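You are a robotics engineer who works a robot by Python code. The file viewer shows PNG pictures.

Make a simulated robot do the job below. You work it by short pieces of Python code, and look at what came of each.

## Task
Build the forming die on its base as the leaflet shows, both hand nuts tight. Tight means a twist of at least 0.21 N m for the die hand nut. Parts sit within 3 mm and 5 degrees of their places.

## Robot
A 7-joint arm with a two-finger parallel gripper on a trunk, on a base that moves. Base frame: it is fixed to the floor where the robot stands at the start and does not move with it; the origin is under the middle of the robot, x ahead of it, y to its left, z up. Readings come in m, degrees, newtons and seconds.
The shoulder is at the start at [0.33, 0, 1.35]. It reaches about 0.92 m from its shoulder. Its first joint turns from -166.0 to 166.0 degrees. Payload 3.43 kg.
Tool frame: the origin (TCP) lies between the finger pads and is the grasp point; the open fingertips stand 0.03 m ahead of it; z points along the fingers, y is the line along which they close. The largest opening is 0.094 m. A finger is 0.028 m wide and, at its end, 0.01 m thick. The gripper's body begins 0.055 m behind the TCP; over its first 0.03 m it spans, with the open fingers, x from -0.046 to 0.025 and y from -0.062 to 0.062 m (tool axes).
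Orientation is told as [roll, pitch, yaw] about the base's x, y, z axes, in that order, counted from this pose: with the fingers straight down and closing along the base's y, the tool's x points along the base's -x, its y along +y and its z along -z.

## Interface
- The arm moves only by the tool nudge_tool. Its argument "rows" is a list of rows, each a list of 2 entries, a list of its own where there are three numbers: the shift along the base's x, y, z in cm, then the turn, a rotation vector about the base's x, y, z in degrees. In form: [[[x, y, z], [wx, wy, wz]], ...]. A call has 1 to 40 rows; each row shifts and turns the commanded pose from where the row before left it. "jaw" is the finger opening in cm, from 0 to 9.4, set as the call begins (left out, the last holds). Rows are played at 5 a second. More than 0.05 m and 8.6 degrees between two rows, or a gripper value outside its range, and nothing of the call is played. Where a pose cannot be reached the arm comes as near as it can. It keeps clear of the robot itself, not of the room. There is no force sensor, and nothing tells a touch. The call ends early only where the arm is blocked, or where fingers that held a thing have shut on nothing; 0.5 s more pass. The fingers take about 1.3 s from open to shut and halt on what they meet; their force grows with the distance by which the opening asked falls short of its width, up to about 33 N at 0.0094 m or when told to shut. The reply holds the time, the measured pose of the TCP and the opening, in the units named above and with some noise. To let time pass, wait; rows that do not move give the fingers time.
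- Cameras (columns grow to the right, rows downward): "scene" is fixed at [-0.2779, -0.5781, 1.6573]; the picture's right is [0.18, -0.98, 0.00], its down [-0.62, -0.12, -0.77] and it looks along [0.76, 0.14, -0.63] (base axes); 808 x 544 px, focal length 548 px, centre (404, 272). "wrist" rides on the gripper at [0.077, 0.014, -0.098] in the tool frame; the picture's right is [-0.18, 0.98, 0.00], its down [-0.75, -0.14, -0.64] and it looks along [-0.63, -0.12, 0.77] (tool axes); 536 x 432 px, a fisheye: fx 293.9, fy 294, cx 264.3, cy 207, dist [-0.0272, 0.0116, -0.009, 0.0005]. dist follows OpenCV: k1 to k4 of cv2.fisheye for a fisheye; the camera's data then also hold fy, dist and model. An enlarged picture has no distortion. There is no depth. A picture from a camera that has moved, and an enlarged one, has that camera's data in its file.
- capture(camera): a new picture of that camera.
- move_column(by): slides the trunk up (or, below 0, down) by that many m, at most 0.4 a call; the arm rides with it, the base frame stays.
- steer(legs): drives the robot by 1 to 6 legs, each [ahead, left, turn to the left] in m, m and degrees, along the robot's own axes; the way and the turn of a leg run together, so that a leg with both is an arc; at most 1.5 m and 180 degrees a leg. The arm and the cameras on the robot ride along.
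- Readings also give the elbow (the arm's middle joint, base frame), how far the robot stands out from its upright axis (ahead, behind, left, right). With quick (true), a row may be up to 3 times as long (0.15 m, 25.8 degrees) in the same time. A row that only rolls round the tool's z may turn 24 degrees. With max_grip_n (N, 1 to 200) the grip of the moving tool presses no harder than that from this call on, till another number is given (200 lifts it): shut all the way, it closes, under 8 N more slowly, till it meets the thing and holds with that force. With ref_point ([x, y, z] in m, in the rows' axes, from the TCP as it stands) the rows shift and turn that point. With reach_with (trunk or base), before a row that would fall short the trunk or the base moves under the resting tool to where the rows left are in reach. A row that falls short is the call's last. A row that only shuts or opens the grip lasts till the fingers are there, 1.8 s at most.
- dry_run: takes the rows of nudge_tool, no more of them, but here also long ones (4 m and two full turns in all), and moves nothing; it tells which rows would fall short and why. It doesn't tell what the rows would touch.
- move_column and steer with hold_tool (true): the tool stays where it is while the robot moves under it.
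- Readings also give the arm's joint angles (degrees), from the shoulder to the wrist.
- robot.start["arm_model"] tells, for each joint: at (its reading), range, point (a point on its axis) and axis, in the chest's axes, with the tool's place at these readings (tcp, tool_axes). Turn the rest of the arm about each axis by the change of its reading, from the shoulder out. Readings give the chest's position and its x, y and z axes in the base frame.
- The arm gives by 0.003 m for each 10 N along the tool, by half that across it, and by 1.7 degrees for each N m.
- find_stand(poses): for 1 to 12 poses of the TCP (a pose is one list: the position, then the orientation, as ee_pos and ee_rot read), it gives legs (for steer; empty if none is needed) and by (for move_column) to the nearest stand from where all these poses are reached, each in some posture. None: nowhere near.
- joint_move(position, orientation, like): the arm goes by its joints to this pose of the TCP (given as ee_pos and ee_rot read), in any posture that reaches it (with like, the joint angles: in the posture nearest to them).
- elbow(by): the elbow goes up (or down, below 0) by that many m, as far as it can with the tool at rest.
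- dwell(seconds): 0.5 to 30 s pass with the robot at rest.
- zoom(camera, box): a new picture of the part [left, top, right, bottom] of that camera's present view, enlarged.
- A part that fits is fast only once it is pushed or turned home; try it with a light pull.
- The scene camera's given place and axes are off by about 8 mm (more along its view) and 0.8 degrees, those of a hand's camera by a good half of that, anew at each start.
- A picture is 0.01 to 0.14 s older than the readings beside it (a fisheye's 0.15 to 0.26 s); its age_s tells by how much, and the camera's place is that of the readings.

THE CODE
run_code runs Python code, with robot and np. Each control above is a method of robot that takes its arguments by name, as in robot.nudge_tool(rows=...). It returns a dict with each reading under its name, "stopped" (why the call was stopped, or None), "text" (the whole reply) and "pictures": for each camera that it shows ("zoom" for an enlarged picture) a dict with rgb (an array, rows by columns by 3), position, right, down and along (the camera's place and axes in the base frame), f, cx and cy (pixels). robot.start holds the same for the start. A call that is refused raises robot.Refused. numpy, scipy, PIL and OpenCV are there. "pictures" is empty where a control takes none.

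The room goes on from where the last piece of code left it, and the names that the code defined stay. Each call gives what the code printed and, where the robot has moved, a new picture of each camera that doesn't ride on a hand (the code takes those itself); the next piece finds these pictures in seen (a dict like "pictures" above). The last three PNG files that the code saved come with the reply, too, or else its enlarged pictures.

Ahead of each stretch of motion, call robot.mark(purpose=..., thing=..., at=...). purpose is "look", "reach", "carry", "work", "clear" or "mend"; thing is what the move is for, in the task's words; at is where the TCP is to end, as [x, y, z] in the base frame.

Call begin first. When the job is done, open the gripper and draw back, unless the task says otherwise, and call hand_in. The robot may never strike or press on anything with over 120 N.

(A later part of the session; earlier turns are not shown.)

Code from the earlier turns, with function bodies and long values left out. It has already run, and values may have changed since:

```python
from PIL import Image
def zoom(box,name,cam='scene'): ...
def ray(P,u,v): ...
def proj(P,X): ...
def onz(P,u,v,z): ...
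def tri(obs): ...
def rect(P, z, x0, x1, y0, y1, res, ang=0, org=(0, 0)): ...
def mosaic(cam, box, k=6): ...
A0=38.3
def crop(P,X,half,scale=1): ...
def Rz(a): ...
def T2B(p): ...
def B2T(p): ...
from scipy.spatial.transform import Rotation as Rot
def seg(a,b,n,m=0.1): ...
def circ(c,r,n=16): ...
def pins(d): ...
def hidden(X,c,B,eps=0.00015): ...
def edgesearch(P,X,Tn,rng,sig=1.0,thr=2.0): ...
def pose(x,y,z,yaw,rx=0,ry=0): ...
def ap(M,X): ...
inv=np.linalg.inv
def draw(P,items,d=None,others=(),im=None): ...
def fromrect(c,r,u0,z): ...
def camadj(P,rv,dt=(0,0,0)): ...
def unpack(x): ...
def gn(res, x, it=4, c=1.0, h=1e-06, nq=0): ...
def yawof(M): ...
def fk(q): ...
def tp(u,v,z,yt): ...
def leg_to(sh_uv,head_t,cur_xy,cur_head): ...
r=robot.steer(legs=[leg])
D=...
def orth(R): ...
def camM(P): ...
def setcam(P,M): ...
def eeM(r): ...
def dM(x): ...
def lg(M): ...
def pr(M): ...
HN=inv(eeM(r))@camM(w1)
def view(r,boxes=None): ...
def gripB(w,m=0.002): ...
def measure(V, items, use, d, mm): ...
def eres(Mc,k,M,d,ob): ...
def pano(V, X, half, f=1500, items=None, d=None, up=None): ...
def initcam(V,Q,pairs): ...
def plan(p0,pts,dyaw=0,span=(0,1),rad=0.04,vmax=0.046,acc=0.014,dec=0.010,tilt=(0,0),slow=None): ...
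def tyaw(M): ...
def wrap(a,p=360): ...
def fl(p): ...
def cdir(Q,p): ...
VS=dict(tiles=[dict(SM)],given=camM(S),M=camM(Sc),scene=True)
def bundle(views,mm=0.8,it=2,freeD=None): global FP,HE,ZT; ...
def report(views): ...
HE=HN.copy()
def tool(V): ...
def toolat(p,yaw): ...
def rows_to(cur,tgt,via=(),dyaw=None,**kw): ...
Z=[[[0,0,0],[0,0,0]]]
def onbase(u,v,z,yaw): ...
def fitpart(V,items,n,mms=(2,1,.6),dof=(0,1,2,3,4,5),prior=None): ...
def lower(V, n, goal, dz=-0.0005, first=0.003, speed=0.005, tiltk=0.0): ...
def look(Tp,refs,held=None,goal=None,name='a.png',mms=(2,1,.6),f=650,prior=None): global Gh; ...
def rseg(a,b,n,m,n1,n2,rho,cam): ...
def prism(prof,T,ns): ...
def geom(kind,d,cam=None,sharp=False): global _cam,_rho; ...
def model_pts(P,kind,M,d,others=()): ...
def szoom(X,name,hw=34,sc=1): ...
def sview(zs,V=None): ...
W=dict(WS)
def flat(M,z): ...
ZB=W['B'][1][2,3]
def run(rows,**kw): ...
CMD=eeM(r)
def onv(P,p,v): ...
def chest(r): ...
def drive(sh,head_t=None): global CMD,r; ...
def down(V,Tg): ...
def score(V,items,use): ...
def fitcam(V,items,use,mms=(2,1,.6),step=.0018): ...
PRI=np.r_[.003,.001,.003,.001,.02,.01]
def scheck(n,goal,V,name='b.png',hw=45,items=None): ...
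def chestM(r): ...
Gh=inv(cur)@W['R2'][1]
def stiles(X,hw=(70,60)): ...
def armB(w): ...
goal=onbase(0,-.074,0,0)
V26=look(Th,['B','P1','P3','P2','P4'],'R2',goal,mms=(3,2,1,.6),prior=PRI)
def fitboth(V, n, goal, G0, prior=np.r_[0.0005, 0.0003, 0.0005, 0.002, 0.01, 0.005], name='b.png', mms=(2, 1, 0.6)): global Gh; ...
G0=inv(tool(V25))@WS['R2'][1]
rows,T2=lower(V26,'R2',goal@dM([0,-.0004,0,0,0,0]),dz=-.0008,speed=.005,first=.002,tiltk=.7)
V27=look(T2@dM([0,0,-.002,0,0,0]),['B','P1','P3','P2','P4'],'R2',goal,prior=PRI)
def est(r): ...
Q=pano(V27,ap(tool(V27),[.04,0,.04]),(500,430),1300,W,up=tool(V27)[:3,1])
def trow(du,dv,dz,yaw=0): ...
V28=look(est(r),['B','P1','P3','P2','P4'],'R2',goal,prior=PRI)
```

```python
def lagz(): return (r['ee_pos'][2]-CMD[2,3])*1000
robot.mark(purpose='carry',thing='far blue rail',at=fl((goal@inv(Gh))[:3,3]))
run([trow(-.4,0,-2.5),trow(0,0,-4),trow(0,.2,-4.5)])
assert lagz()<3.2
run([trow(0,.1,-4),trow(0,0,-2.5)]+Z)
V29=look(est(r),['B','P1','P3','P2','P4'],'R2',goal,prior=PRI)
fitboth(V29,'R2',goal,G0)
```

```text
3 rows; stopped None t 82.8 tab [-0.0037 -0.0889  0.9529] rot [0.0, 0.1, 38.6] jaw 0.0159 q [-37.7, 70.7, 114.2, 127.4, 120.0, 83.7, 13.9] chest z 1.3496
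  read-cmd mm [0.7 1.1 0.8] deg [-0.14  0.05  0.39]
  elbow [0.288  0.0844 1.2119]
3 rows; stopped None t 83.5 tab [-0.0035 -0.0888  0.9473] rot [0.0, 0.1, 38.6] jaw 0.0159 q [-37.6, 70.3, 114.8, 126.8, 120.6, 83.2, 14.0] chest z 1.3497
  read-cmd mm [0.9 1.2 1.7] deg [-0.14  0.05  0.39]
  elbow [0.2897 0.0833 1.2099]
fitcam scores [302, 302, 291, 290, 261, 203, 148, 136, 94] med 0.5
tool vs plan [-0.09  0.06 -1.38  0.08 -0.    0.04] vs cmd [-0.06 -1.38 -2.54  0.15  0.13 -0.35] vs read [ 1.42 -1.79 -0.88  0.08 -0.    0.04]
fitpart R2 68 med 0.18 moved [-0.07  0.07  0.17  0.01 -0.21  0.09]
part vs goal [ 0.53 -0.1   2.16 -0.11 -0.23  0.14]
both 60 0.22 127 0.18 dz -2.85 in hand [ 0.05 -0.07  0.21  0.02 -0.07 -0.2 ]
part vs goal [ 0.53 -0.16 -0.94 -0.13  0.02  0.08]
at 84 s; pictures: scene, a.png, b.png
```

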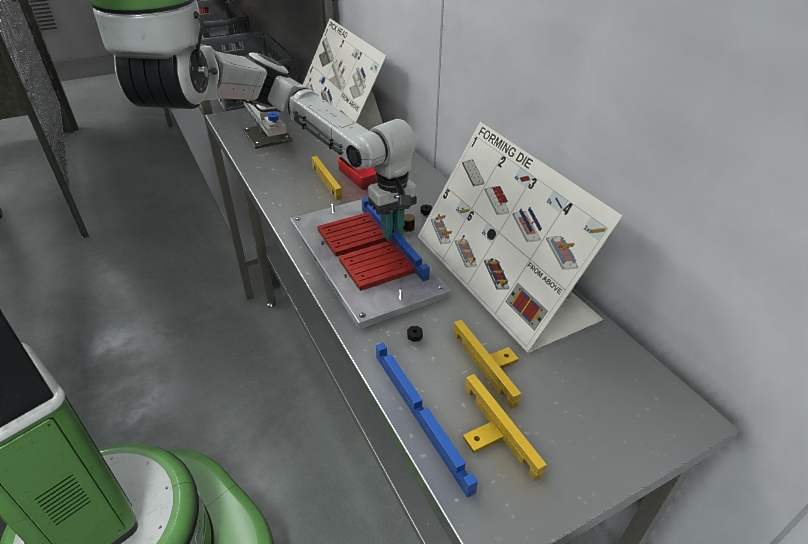

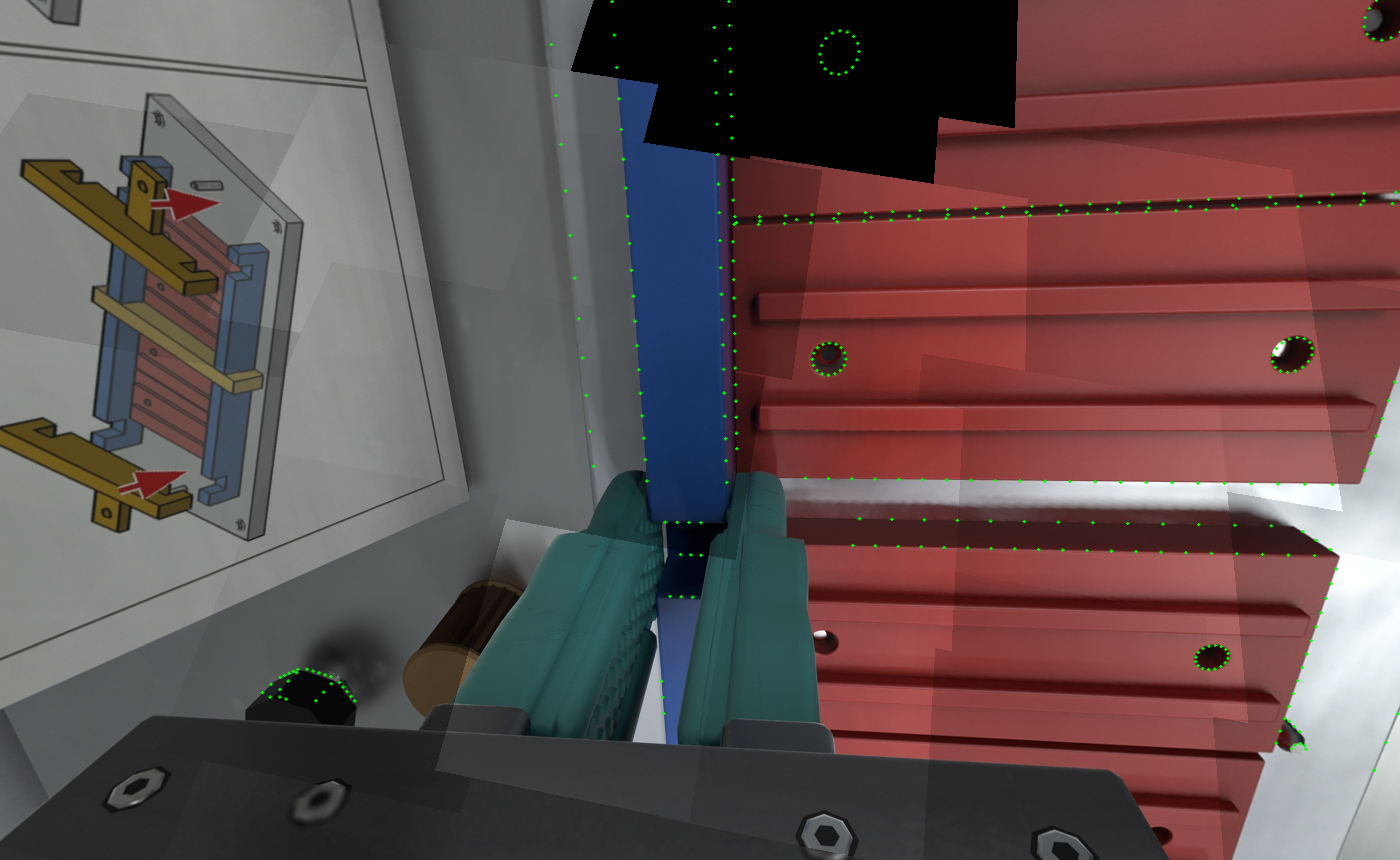

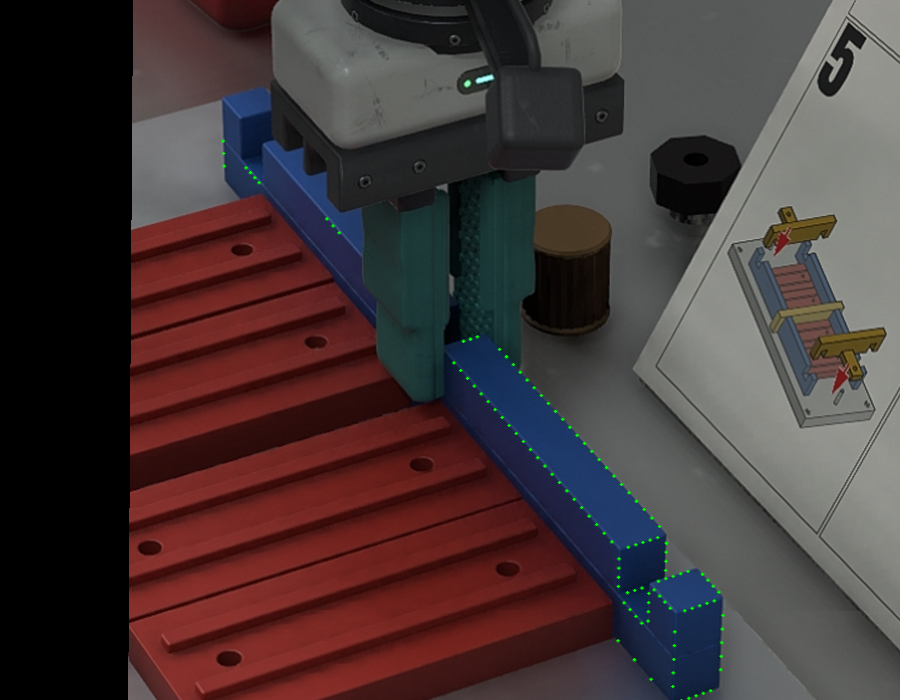

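```python
robot.mark(purpose='clear',thing='far blue rail',at=fl(tool(V29)[:3,3]+[0,0,.06]))
run(Z,jaw=3.2)
W['R2']=('rail',flat(W['R2'][1],ZB))
V30=look(est(r),['B','P1','P3','P4'])
def settle(V,ns,name='b.png'):
    # placed parts: flat on the base, fitted in the wrist and the scene view together
    X=np.vstack([ap(W[n][1],geom(W[n][0],D,np.array([0,0,1.]))[0]) for n in ns])
    Vs=dict(tiles=stiles(X),M=VS['M'],scene=True,occ=[(armB(V['jaw']),tool(V))])
    for n in ns:
        k,M=W[n]
        for mm in(1.2,.6):
            obs=[(v,measure(v,W,[n],D,mm).get(n)) for v in(V,Vs)]; obs=[o for o in obs if o[1] is not None]
            g=lambda x:M@dM([x[0],x[1],0,0,0,x[2]])
            x,r_,C=gn(lambda x:np.concatenate([eres(v['M'],k,g(x),D,o) for v,o in obs]+[x/[.001,.001,.01]]),np.zeros(3),2,.8,nq=3); M=g(x); W[n]=(k,M)
        A=inv(W['B'][1])@M; print(n,(A[:3,3]*1000).round(2),round(yawof(A),2),[(len(o[0]),float(np.median(abs(eres(v['M'],k,M,D,o))).round(2))) for v,o in obs])
    Q=pano(Vs,X.mean(0),(500,380),3200); Image.fromarray(draw(Q,[W[n] for n in ns],others=Vs['occ']+[W[m] for m in W if m not in ns])).save(name)
settle(V30,['P1','P2','P3','P4','R2'])
fitcam(V30,W,['B','P1','P3','P4','P2','R2']); print(pr(inv(est(r))@tool(V30)))
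r=robot.move_column(by=.06); print(r['text']); CMD=eeM(r)
```

```text
1 rows; stopped None t 84.3 tab [-0.0041 -0.0879  0.9442] rot [0.0, 0.2, 37.9] jaw 0.0318 q [-37.7, 70.3, 115.1, 126.8, 120.8, 83.0, 14.4] chest z 1.3497
  read-cmd mm [-0.1  1.5 -1.4] deg [-0.2   0.13 -0.31]
  elbow [0.2897 0.0833 1.2099]
fitcam scores [287, 283, 283, 282, 239, 166, 137, 125, 70] med 0.58
tool vs plan [-0.37  0.3  -1.78  0.27 -0.07 -0.14] vs cmd [ 0.25 -0.28  0.16  0.35  0.16  0.18] vs read [ 1.12 -1.55 -1.28  0.27 -0.07 -0.14]
P1 [36.52  0.61  0.  ] 90.01 [(146, 0.59), (111, 0.21)]
P2 [94.78 -0.32  0.  ] 89.89 [(113, 0.17)]
P3 [-36.41  -0.5    0.  ] 89.95 [(212, 0.47), (127, 0.38)]
P4 [-93.83  -0.01   0.  ] 90.08 [(75, 0.51), (160, 0.19)]
R2 [  0.1  -73.63   0.  ] -0.25 [(129, 0.74), (138, 0.5)]
fitcam scores [369, 228, 216, 214, 158, 143, 138, 125, 112] med 0.54
[-0.35  0.23 -1.52  0.14 -0.09 -0.11]
t: 85.6
ee_pos: [0.7256, -0.3794, 1.0052]
ee_rot: [0.0, 0.2, 37.9]
grip_width: 0.0318
joint angles: [-37.7, 70.1, 115.1, 126.4, 120.9, 83.0, 14.6]
elbow: [0.8416, -0.0622, 1.2672]
trunk travel left (down, up): [-0.605, 0.005]
robot x, y, heading: [0.2212, 0.114, -32.2]
stands out: [0.744, 0.45, 0.345, 0.339]
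chest position: [0.5007, -0.0611, 1.4098]
chest axes: [[0.8458, -0.5335, -0.0002], [0.5335, 0.8458, 0.0], [0.0002, -0.0001, 1.0]]
at 86 s; pictures: scene, a.png, b.png
```

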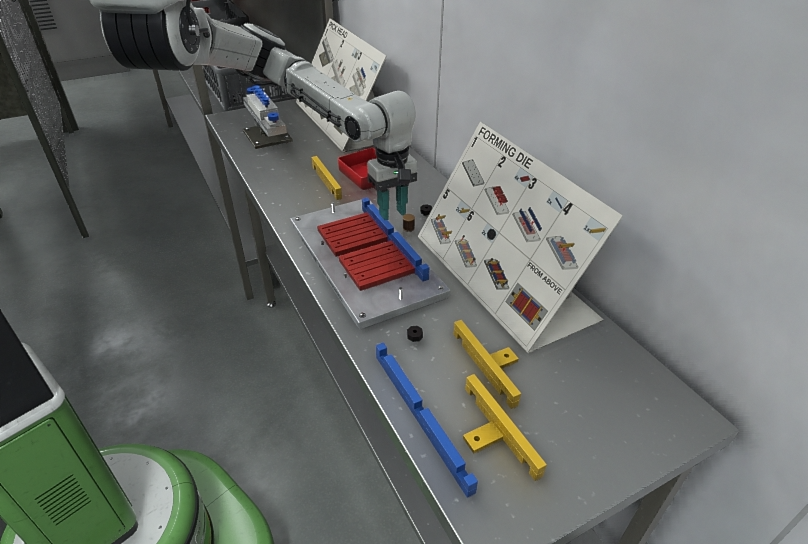

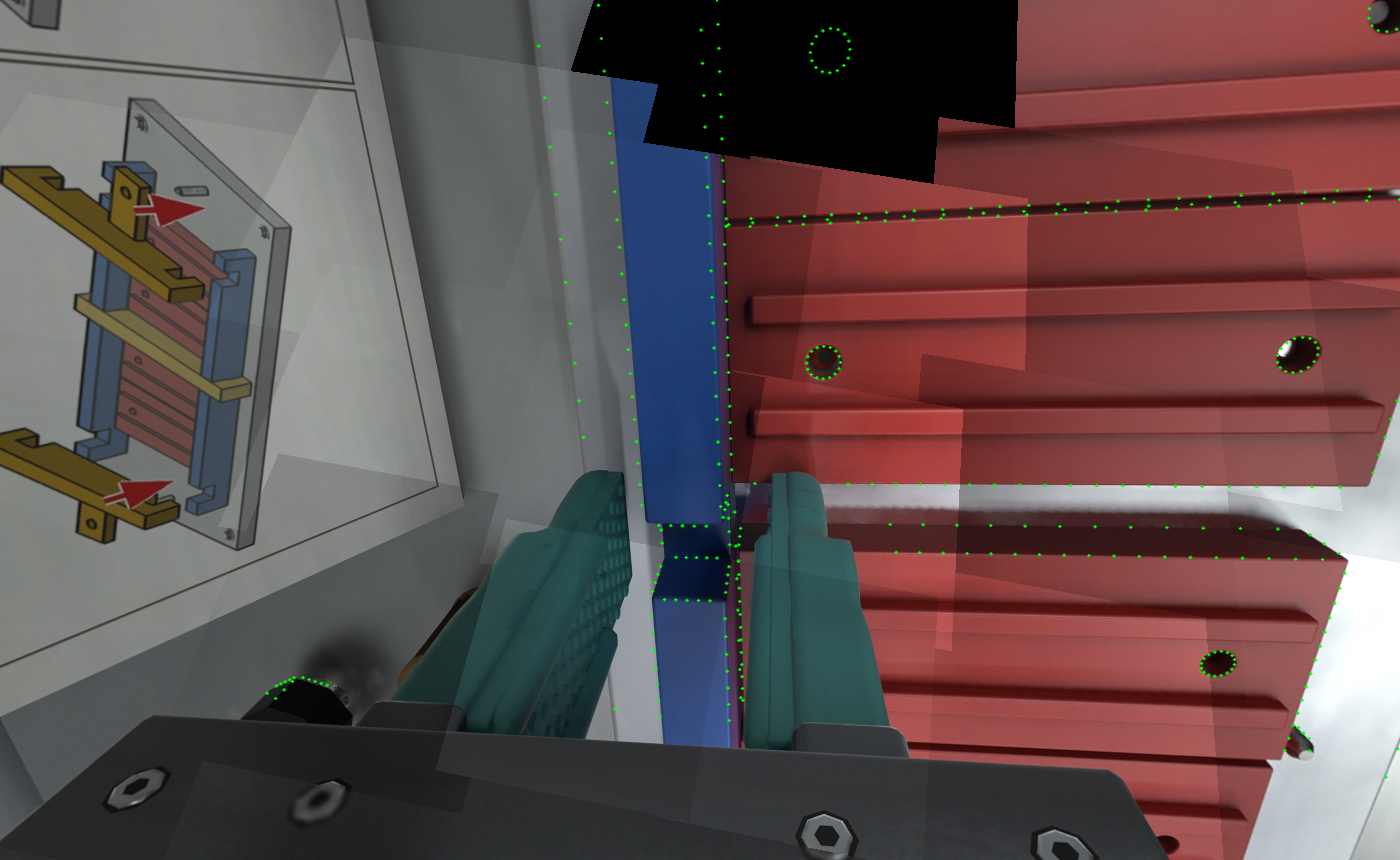

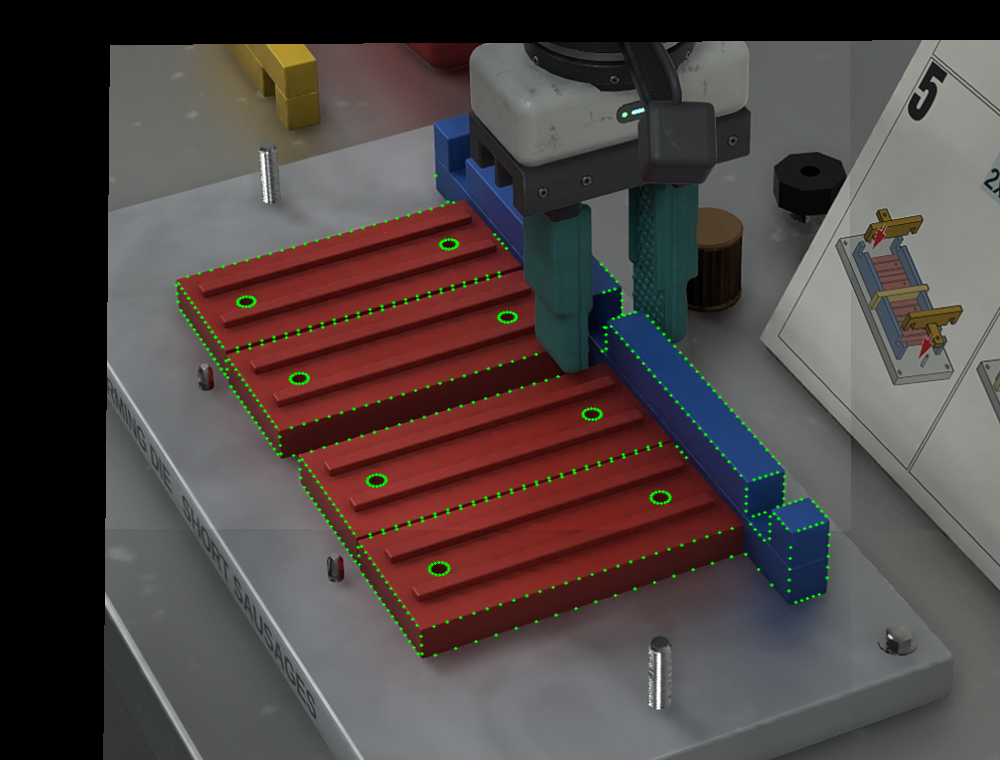

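```python
cur=est(r)
Tg=toolat(W['R1'][1][:3,3]+[0,0,.0505],yawof(W['R1'][1]))@dM([.0008,.0003,0,0,0,0]); Th=Tg.copy(); Th[2,3]+=.03
rows=rows_to(cur,Th,via=[np.r_[Th[:2,3],.995]],rad=.04)+Z*3
robot.mark(purpose='reach',thing='near blue rail',at=fl(Tg[:3,3]))
run(rows)
V31=look(est(r),['R1','E1','E2','N1'],mms=(3,2,1,.6),name='b.png')
assert np.abs(pr(inv(est(r))@tool(V31))[:3]).max()<3
run(down(V31,Tg)); run(Z,jaw=0)
V32=look(est(r),['R1','E1','E2']); cur=tool(V32); Gh=inv(cur)@W['R1'][1]; G0=Gh.copy(); print(pr(Gh))
```

```text
18 rows; stopped None t 89.3 tab [-0.4445  0.0835  0.9579] rot [0.2, 0.1, 38.6] jaw 0.0318 q [36.7, 53.7, 95.1, 96.4, 126.6, 89.6, -25.6] chest z 1.4093
  read-cmd mm [0.1 0.2 0.3] deg [0.09 0.2  0.18]
  elbow [-0.1061  0.027   1.1876]
fitcam scores [454, 454, 454, 454, 454, 454, 454, 454, 119] med 0.49
tool vs plan [-0.52  0.67 -0.07  0.03 -0.25  0.14] vs cmd [ 0.75 -1.1   0.18 -0.17 -0.15 -0.04] vs read [ 0.99 -1.17  0.43  0.03 -0.25  0.14]
5 rows; stopped None t 90.6 tab [-0.4452  0.0835  0.927 ] rot [0.2, 0.1, 38.6] jaw 0.0318 q [37.7, 52.2, 96.8, 92.0, 128.1, 85.9, -24.2] chest z 1.4093
  read-cmd mm [-0.2  0.9 -0.3] deg [0.32 0.19 0.22]
  elbow [-0.1092  0.0336  1.1812]
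1 rows; stopped None t 91.4 tab [-0.4453  0.0832  0.9267] rot [0.2, 0.1, 38.6] jaw 0.0161 q [37.7, 52.2, 96.7, 91.9, 128.1, 85.8, -24.1] chest z 1.4093
  read-cmd mm [-0.1  0.6 -0.6] deg [0.32 0.19 0.22]
  elbow [-0.1089  0.0357  1.1779]
fitcam scores [271, 271, 271, 270, 265, 258, 173, 58, 55] med 0.55
tool vs plan [ 0.24  0.08 -0.38  0.   -0.28  0.11] vs cmd [ 1.51 -1.25  0.75 -0.37 -0.33 -0.12] vs read [ 1.75 -1.76  0.11  0.   -0.28  0.11]
[  -1.4    -0.32   49.94    0.12 -179.82   -0.31]
at 91 s; pictures: scene, b.png, a.png
```

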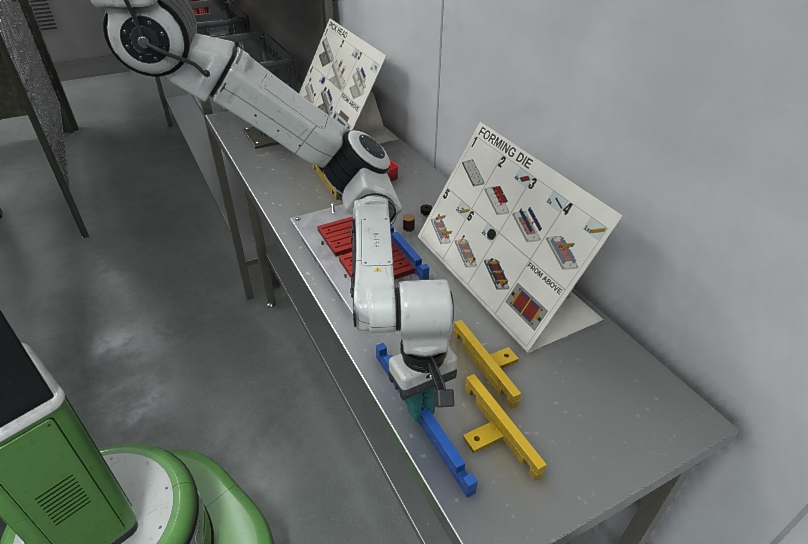

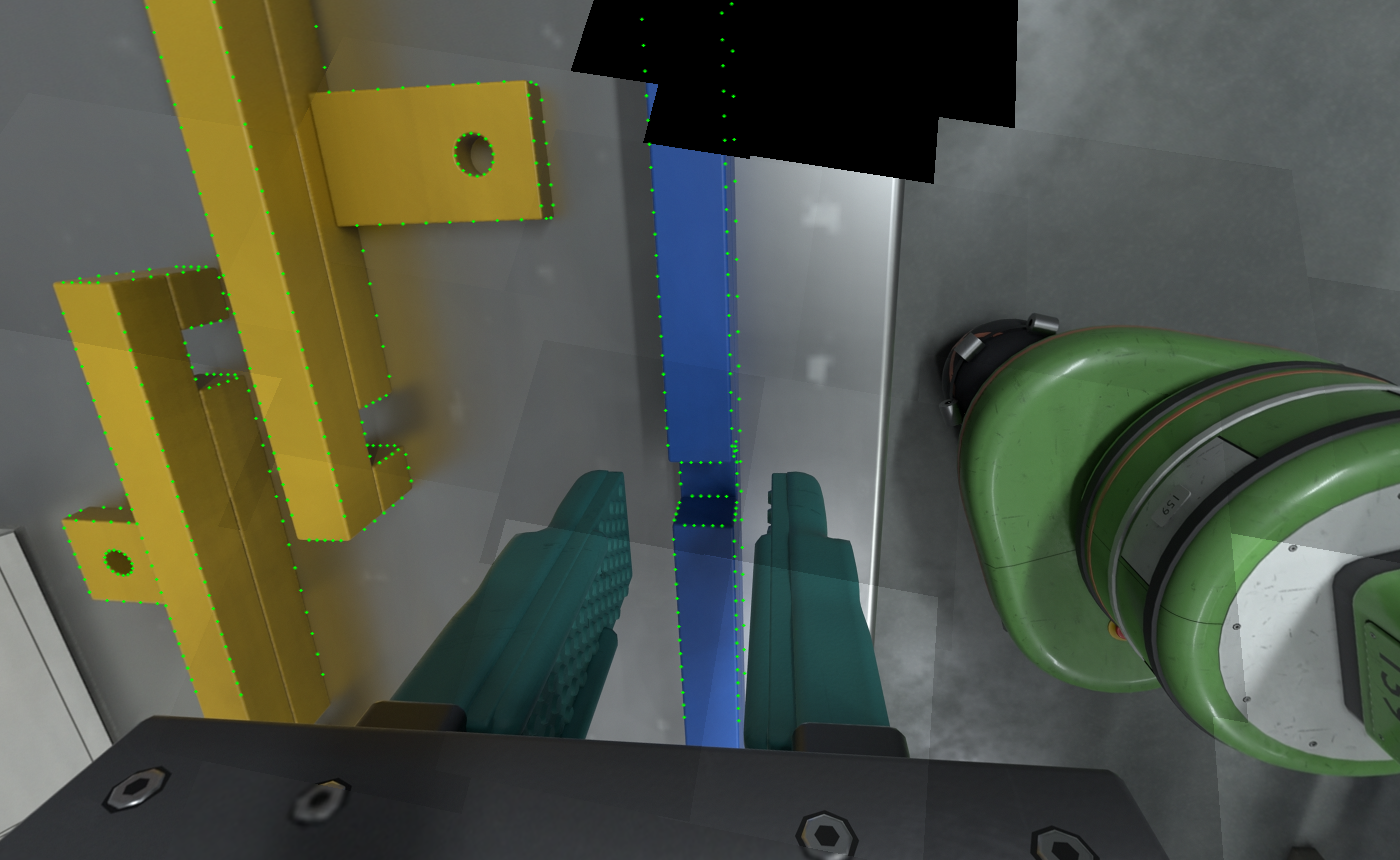

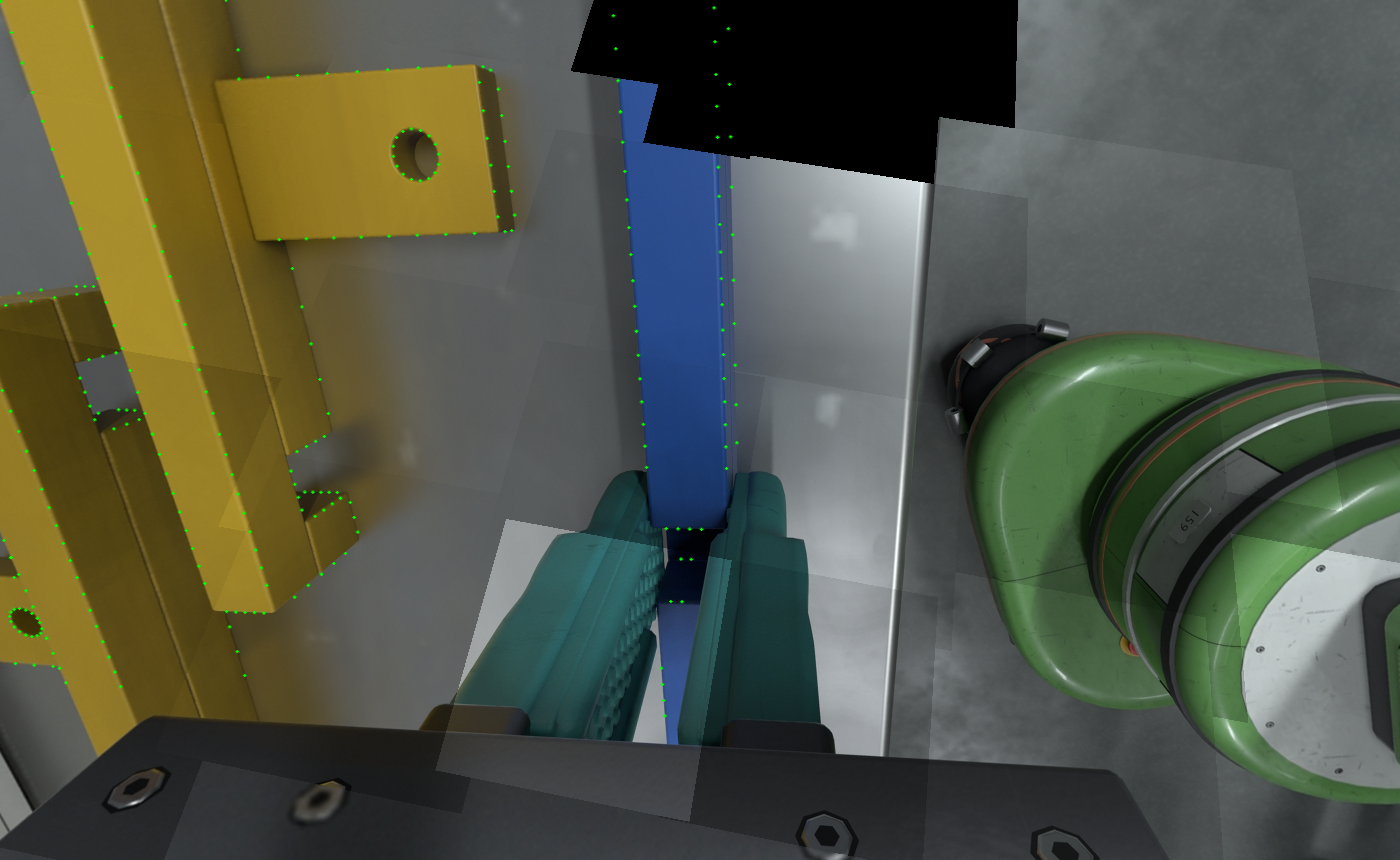

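```python
goal=onbase(0,.074,0,0); Th=onbase(0,.0748,.019,0)@inv(Gh)
rows=rows_to(cur,Th,via=[np.r_[cur[:2,3],.987],np.r_[Th[:2,3]-Rz(A0)[:2,0]*.05+Rz(A0)[:2,1]*.003,.972]],rad=[.025,.04],dec=.008,acc=.01)+Z*4
print(robot.dry_run(rows=rows+[trow(0,0,-20)])['text'])
robot.mark(purpose='carry',thing='near blue rail',at=fl((goal@inv(Gh))[:3,3]))
run(rows)
V33=look(est(r),['B','P1','P3','P2','P4','R2'],'R1',goal,mms=(3,2,1,.6),prior=PRI)
fitboth(V33,'R1',goal,G0)
```

```text
every row is in reach
20 rows; stopped None t 95.5 tab [-0.0052  0.062   0.968 ] rot [0.0, 0.0, 38.7] jaw 0.0161 q [-42.3, 74.1, 142.4, 143.2, 142.8, 76.4, -6.5] chest z 1.409
  read-cmd mm [-0.9  2.6  1.4] deg [ 0.23 -0.01  0.33]
  elbow [0.3153 0.1145 1.2807]
fitcam scores [414, 413, 413, 413, 413, 413, 413, 413, 412] med 0.47
tool vs plan [ 0.52 -0.28  0.14  0.02 -0.15 -0.01] vs cmd [ 1.14  0.42 -0.71 -0.16 -0.3  -0.35] vs read [ 2.04 -2.12  0.64  0.02 -0.15 -0.01]
fitpart R1 78 med 0.48 moved [-0.15  0.09  1.09 -0.06 -0.69  0.11]
part vs goal [ 0.2   2.39 21.55 -0.27 -0.66  0.34]
both 71 0.59 143 0.16 dz -0.33 in hand [-0.17 -0.01  0.47 -0.05 -0.14  0.02]
part vs goal [ 0.18  2.28 20.6  -0.26 -0.11  0.25]
at 96 s; pictures: scene, a.png, b.png
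```

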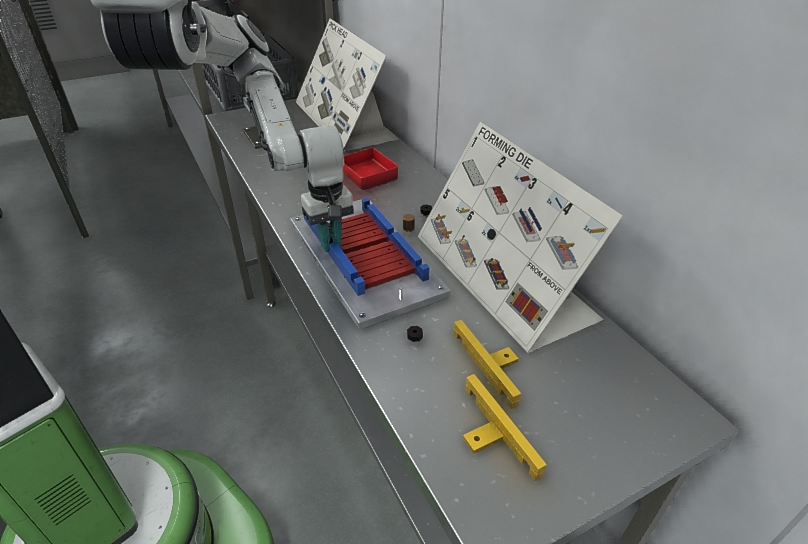

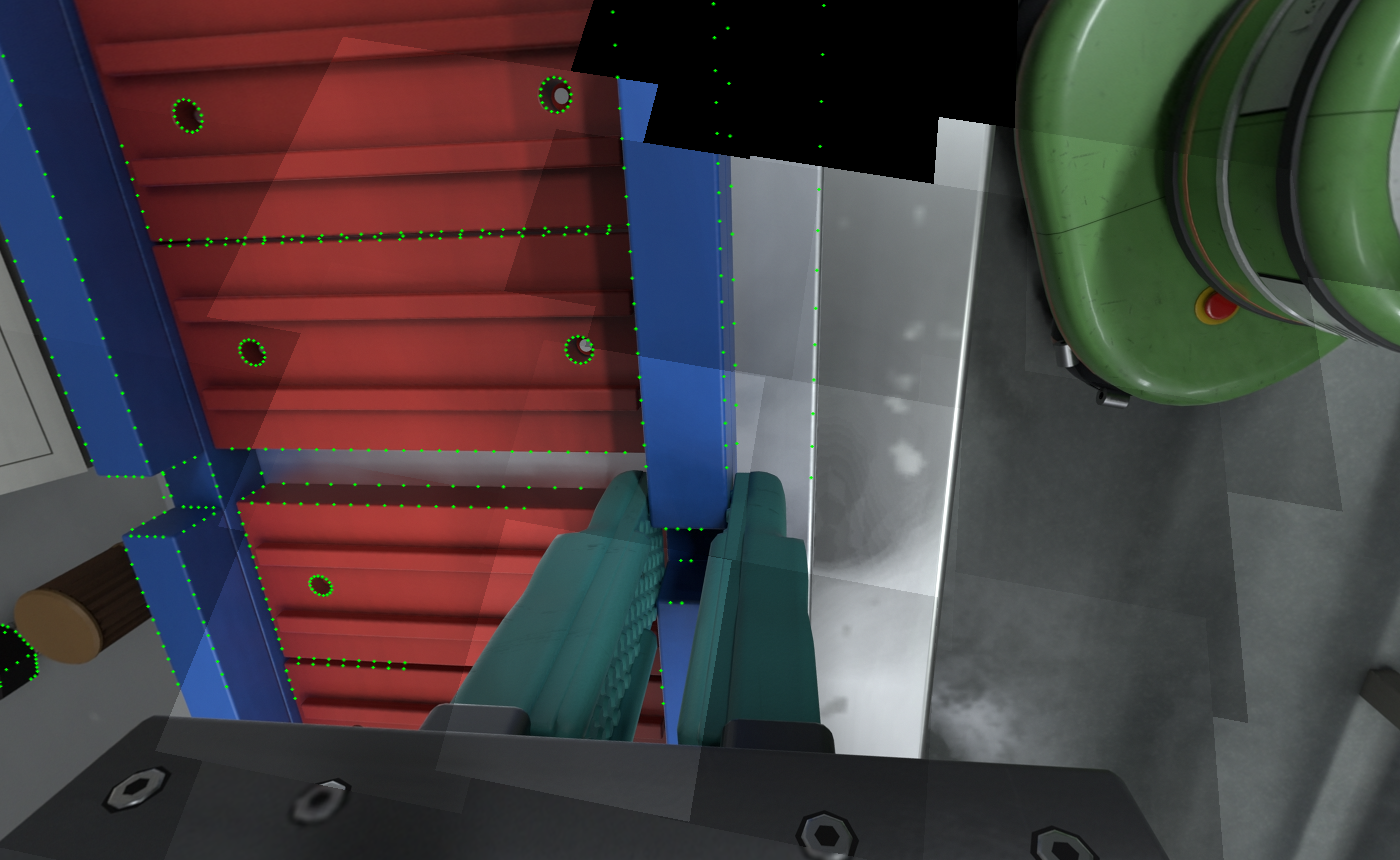

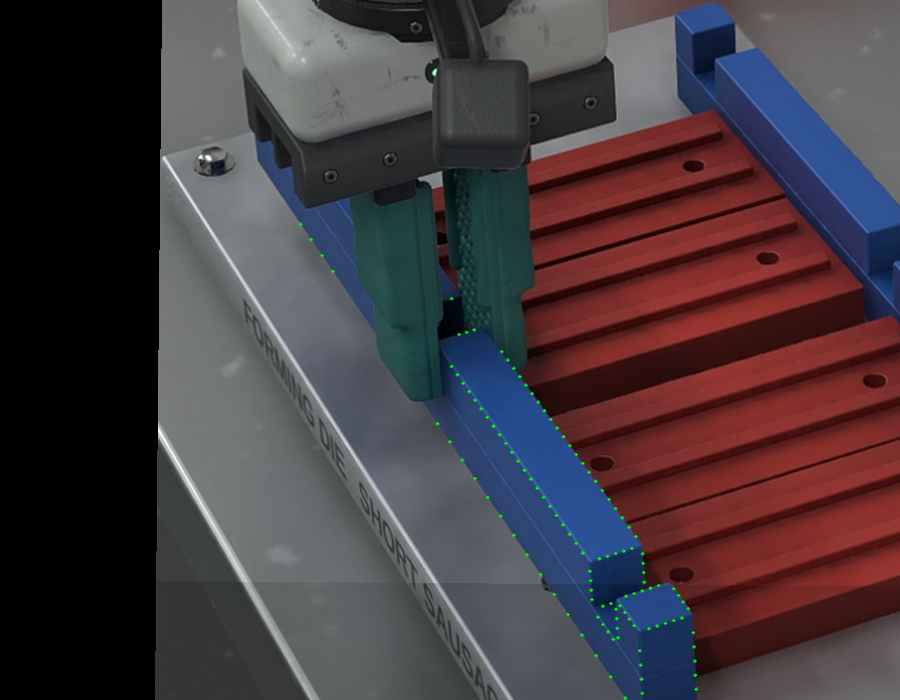

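```python
l0=lagz()
run([trow(-.2,-.7,-4,-.25),trow(0,-.3,-4.3),trow(0,-.9,-.7),trow(0,0,-3),trow(0,0,-3.5)])
assert lagz()<3.2
run([trow(0,0,-4),trow(0,0,-2.2)]+Z*2)
V34=look(est(r),['B','P1','P3','P2','P4','R2'],'R1',goal,prior=PRI)
fitboth(V34,'R1',goal,G0)
```

```text
5 rows; stopped None t 96.8 tab [-0.0052  0.0598  0.9506] rot [0.0, 0.0, 38.7] jaw 0.0161 q [-42.0, 72.7, 143.6, 140.5, 144.0, 75.1, -5.9] chest z 1.409
  read-cmd mm [-0.5  2.4 -0.5] deg [ 0.23 -0.01  0.58]
  elbow [0.3112 0.1186 1.2709]
4 rows; stopped None t 97.7 tab [-0.0058  0.059   0.9474] rot [0.0, 0.1, 38.7] jaw 0.0161 q [-42.0, 72.4, 143.9, 139.9, 144.3, 74.6, -5.7] chest z 1.4091
  read-cmd mm [-0.5  1.4  2.5] deg [0.16 0.07 0.58]
  elbow [0.308  0.1162 1.268 ]
fitcam scores [372, 372, 372, 370, 274, 158, 152, 122, 107] med 0.43
tool vs plan [ 0.32  0.5  -0.01 -0.01 -0.22  0.03] vs cmd [ 1.38  0.03 -1.97 -0.18 -0.27 -0.55] vs read [ 1.83 -1.34  0.49 -0.01 -0.22  0.03]
fitpart R1 78 med 0.19 moved [-0.39  0.09  0.75 -0.04 -0.06  0.01]
part vs goal [-0.67  0.11  1.24 -0.28 -0.14  0.21]
both 71 0.49 139 0.15 dz -0.18 in hand [-0.2   0.02  0.5  -0.02 -0.12  0.03]
part vs goal [-0.31  0.05  0.34 -0.21 -0.07  0.21]
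at 98 s; pictures: scene, a.png, b.png
```

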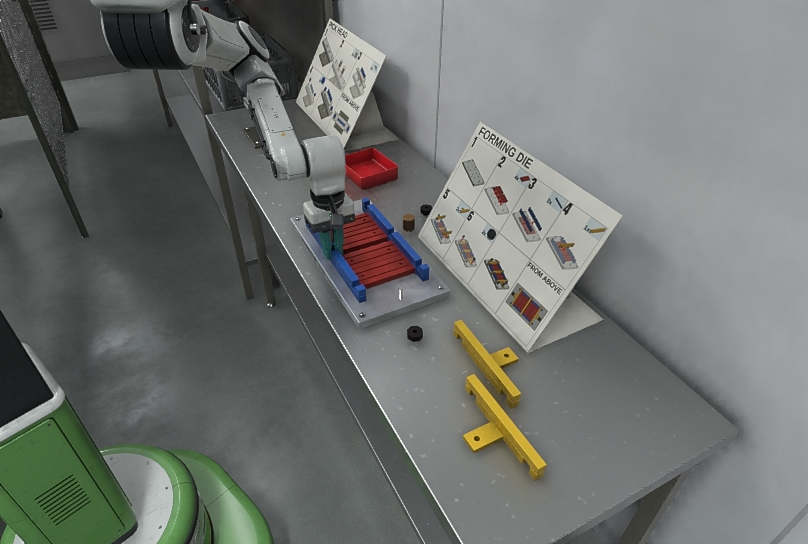

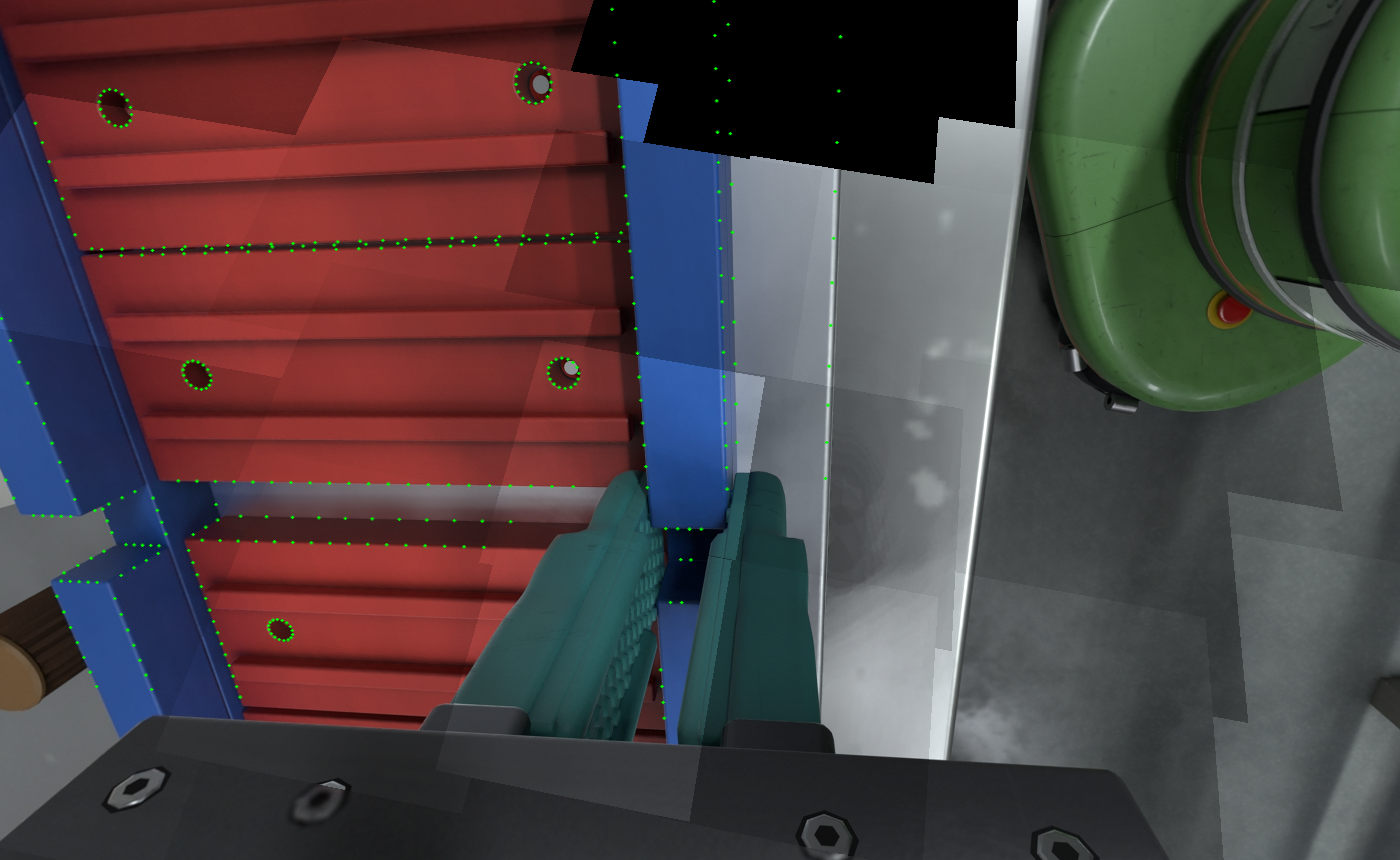

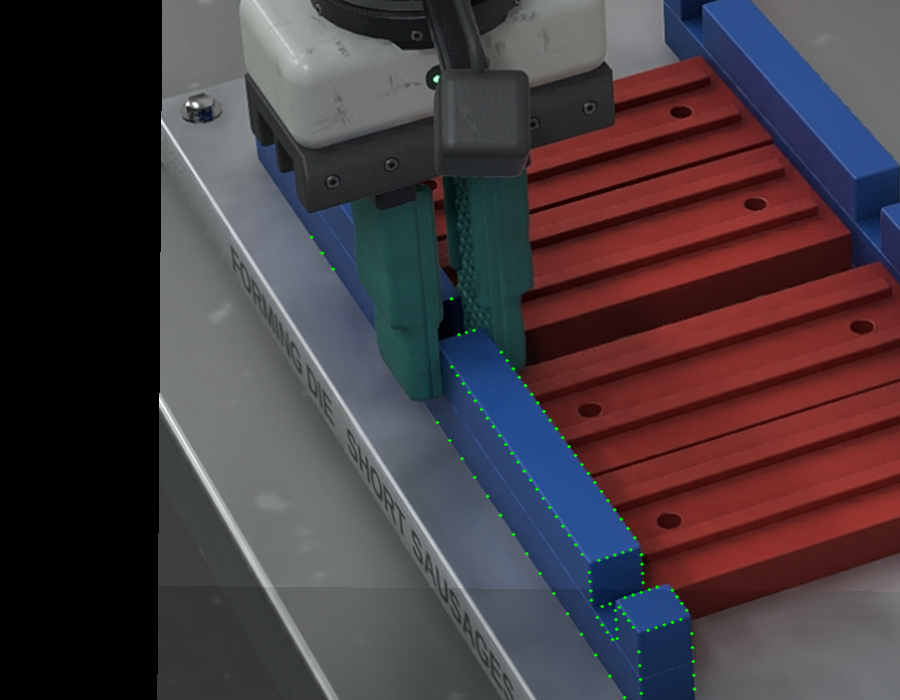

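```python
robot.mark(purpose='clear',thing='near blue rail',at=fl(tool(V34)[:3,3]+[0,0,.025]))
run(Z,jaw=3.0)
W['R1']=('rail',flat(W['R1'][1],ZB))
V35=look(est(r),['B','P1','P3','P4','R2'],name='b.png'); settle(V35,['R1','R2'])
cur=tool(V35).copy(); cur[2,3]=CMD[2,3]-.0005
Tg=toolat(W['M'][1][:3,3]+[0,0,.0525],yawof(W['M'][1]))@dM([.0008,.0003,0,0,0,0]); Th=Tg.copy(); Th[2,3]+=.028
rows=rows_to(cur,Th,via=[np.r_[cur[:2,3],.978],T2B([.05,.0,.997]),np.r_[Th[:2,3],.995]],rad=[.012,.04,.035])+Z*3
robot.mark(purpose='reach',thing='yellow middle bar',at=fl(Tg[:3,3]))
run(rows)
V36=look(est(r),['M'],mms=(3,2,1,.6))
```

```text
1 rows; stopped None t 98.9 tab [-0.0053  0.0583  0.9457] rot [0.1, 0.0, 38.6] jaw 0.0298 q [-42.0, 72.3, 144.0, 139.6, 144.4, 74.5, -5.6] chest z 1.409
  read-cmd mm [0.3 1.2 0.8] deg [0.31 0.05 0.48]
  elbow [0.308  0.1162 1.268 ]
fitcam scores [356, 355, 232, 154, 153, 131, 118, 106, 94] med 0.46
tool vs plan [ 0.56  0.89 -0.37  0.05 -0.12 -0.05] vs cmd [ 1.11 -0.23 -0.62 -0.22 -0.27 -0.53] vs read [ 2.07 -0.95  0.13  0.05 -0.12 -0.05]
R1 [ 0.02 74.12  0.  ] 0.27 [(137, 0.69), (148, 0.26)]
R2 [ -0.12 -73.47   0.  ] -0.2 [(145, 0.38), (241, 0.21)]
17 rows; stopped None t 102.4 tab [ 0.3503 -0.0639  0.9588] rot [-0.2, 0.1, 36.3] jaw 0.0298 q [-66.1, 79.5, 120.8, 101.9, 108.4, 62.8, 68.3] chest z 1.409
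  read-cmd mm [-1.1  0.9  1.1] deg [ 0.11 -0.12  0.4 ]
  elbow [0.3761 0.2388 1.3246]
fitcam scores [96, 95, 95, 0, 0, 0, 0, 0, 0] med 0.31
tool vs plan [ 2.11 -0.13  3.19 -0.14  0.01  0.04] vs cmd [ 3.88 -0.6   2.56 -0.16 -0.15 -0.36] vs read [ 3.54 -2.    3.7  -0.14  0.01  0.04]
at 102 s; pictures: scene, b.png, a.png
```

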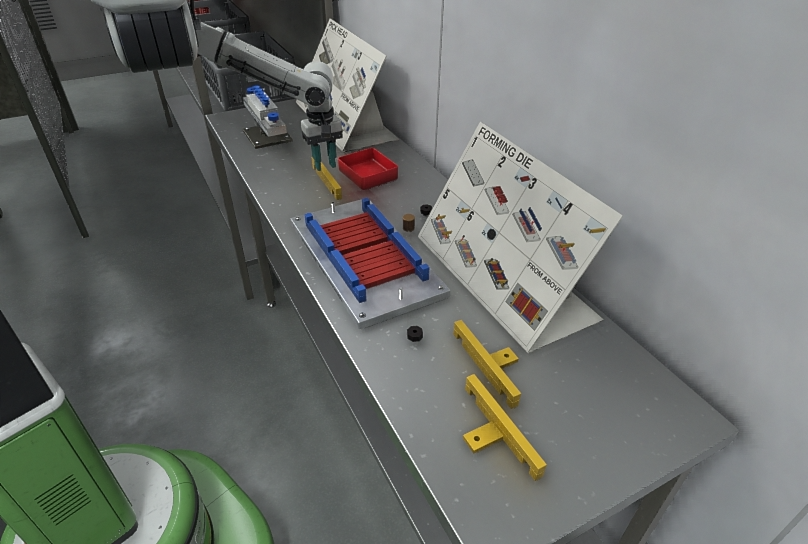

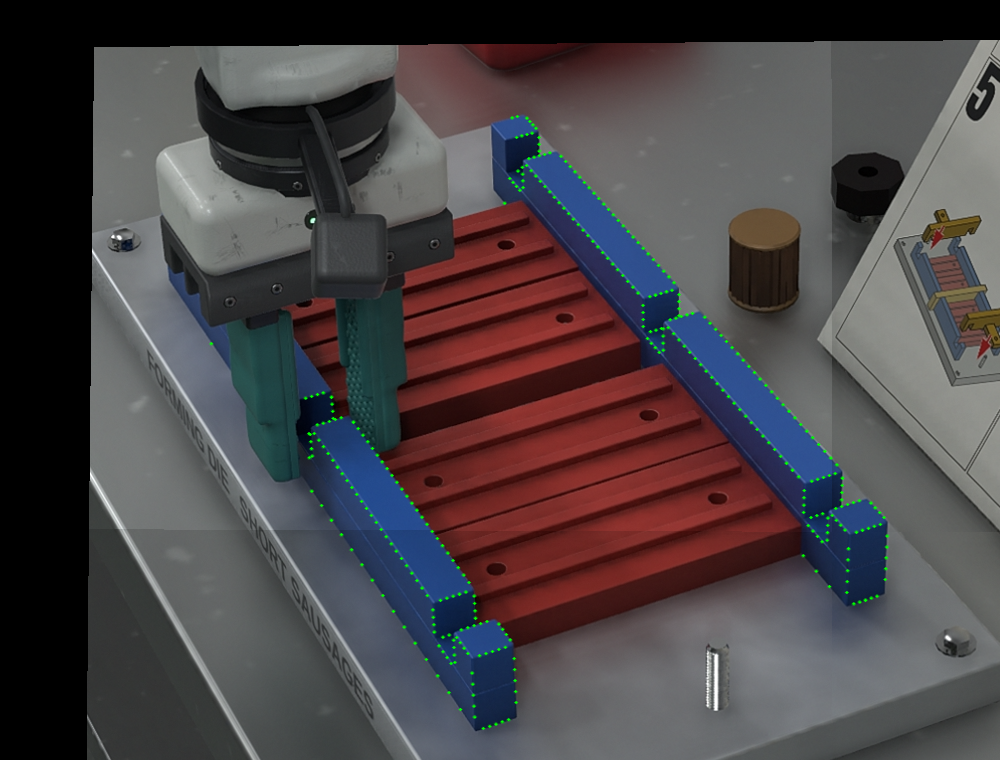

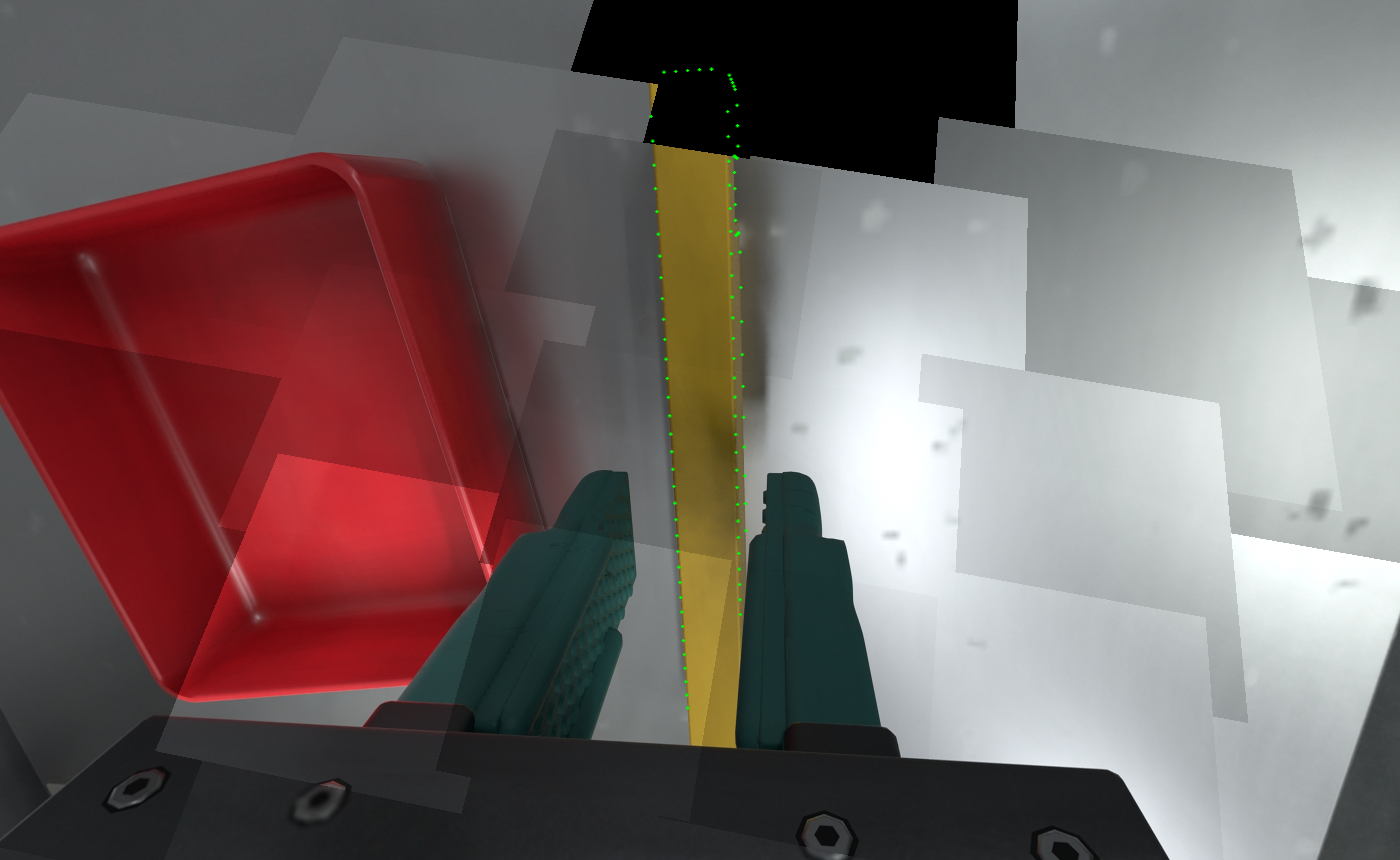

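```python
def estV(V):
    M=est(V['r']); g=V['given']@inv(HN); M[:3,3]+=((g[:3,3]+[0,0,.001])-V['ee'][:3,3])/2; return M
V36['M']=estV(V36)@HE
run(down(V36,Tg)); e1=est(r); run(Z,jaw=0); assert .0145<r['grip_width']<.0175
V37=view(r); cur=estV(V37); cur[:3,3]=(2*cur[:3,3]+e1[:3,3])/3; cur=cur@dM([.0003,.0003,0,0,0,0]); V37['M']=cur@HE
G0=inv(cur)@W['M'][1]; print(pr(G0))
def squareG(G): 
    M=np.eye(4); M[:3,:3]=Rot.from_rotvec(np.radians([.1,np.degrees(np.arcsin(-G[0,2])),-.1])).as_matrix()@np.round(G[:3,:3]); M[:3,3]=[G[0,3],-.0003,G[2,3]]; return M
G0=squareG(G0); Gh=G0.copy(); print(pr(G0))
goal=onbase(0,.0003,0,-90); Th=onbase(0,.0003,.025,-90)@inv(Gh)
rows=rows_to(cur,Th,via=[np.r_[cur[:2,3],1.01],np.r_[Th[:2,3],1.012]],rad=[.03,.022],dec=.008,acc=.01,span=(.15,.8))+Z*4
robot.mark(purpose='carry',thing='yellow middle bar',at=fl((goal@inv(Gh))[:3,3]))
run(rows)
V38=look(est(r),['B','P1','P3','P2','P4','R2','R1'],'M',goal,mms=(3,2,1,.6),prior=PRI)
fitboth(V38,'M',goal,G0,prior=np.r_[.002,.0003,.0005,.002,.01,.005])
```

```text
5 rows; stopped None t 103.8 tab [ 0.3528 -0.0641  0.93  ] rot [-0.2, 0.2, 36.3] jaw 0.0298 q [-64.9, 76.8, 122.5, 98.1, 109.9, 60.8, 69.3] chest z 1.409
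  read-cmd mm [0.3 1.4 1. ] deg [-0.16 -0.08  0.28]
  elbow [0.3668 0.2366 1.3077]
1 rows; stopped None t 104.6 tab [ 0.3523 -0.0643  0.93  ] rot [-0.1, 0.2, 36.3] jaw 0.0155 q [-64.9, 76.9, 122.4, 98.1, 109.8, 60.9, 69.3] chest z 1.409
  read-cmd mm [0.  0.9 1. ] deg [-0.08 -0.02  0.27]
  elbow [0.3688 0.2329 1.306 ]
[  0.13   0.28  52.96   0.2  179.8   -0.16]
[  0.13  -0.3   52.96   0.16 179.8    0.16]
24 rows; stopped None t 109.5 tab [-0.0047 -0.0158  0.974 ] rot [0.3, 0.2, -51.5] jaw 0.0154 q [-38.4, 75.5, 130.7, 134.6, 130.1, 74.3, 91.8] chest z 1.4084
  read-cmd mm [-0.  -0.2 -0.3] deg [ 0.22 -0.23  0.46]
  elbow [0.302  0.0904 1.2914]
fitcam scores [792, 792, 792, 792, 792, 792, 792, 792, 344] med 0.41
tool vs plan [ 1.58 -0.24 -0.08  0.17 -0.12 -0.04] vs cmd [ 0.07 -0.72  0.76 -0.15 -0.08 -0.51] vs read [ 0.23 -0.55  0.41  0.17 -0.12 -0.04]
fitpart M 66 med 0.19 moved [-1.42  0.1   1.32  0.03 -0.03 -0.15]
part vs goal [-2.48  0.52 24.97  0.06 -0.15  0.08]
both 58 0.56 130 0.32 dz -0.16 in hand [-0.08  0.02  0.44  0.09  0.16 -0.14]
part vs goal [-1.14  0.44 23.93  0.12  0.05  0.09]
at 110 s; pictures: scene, a.png, b.png
```

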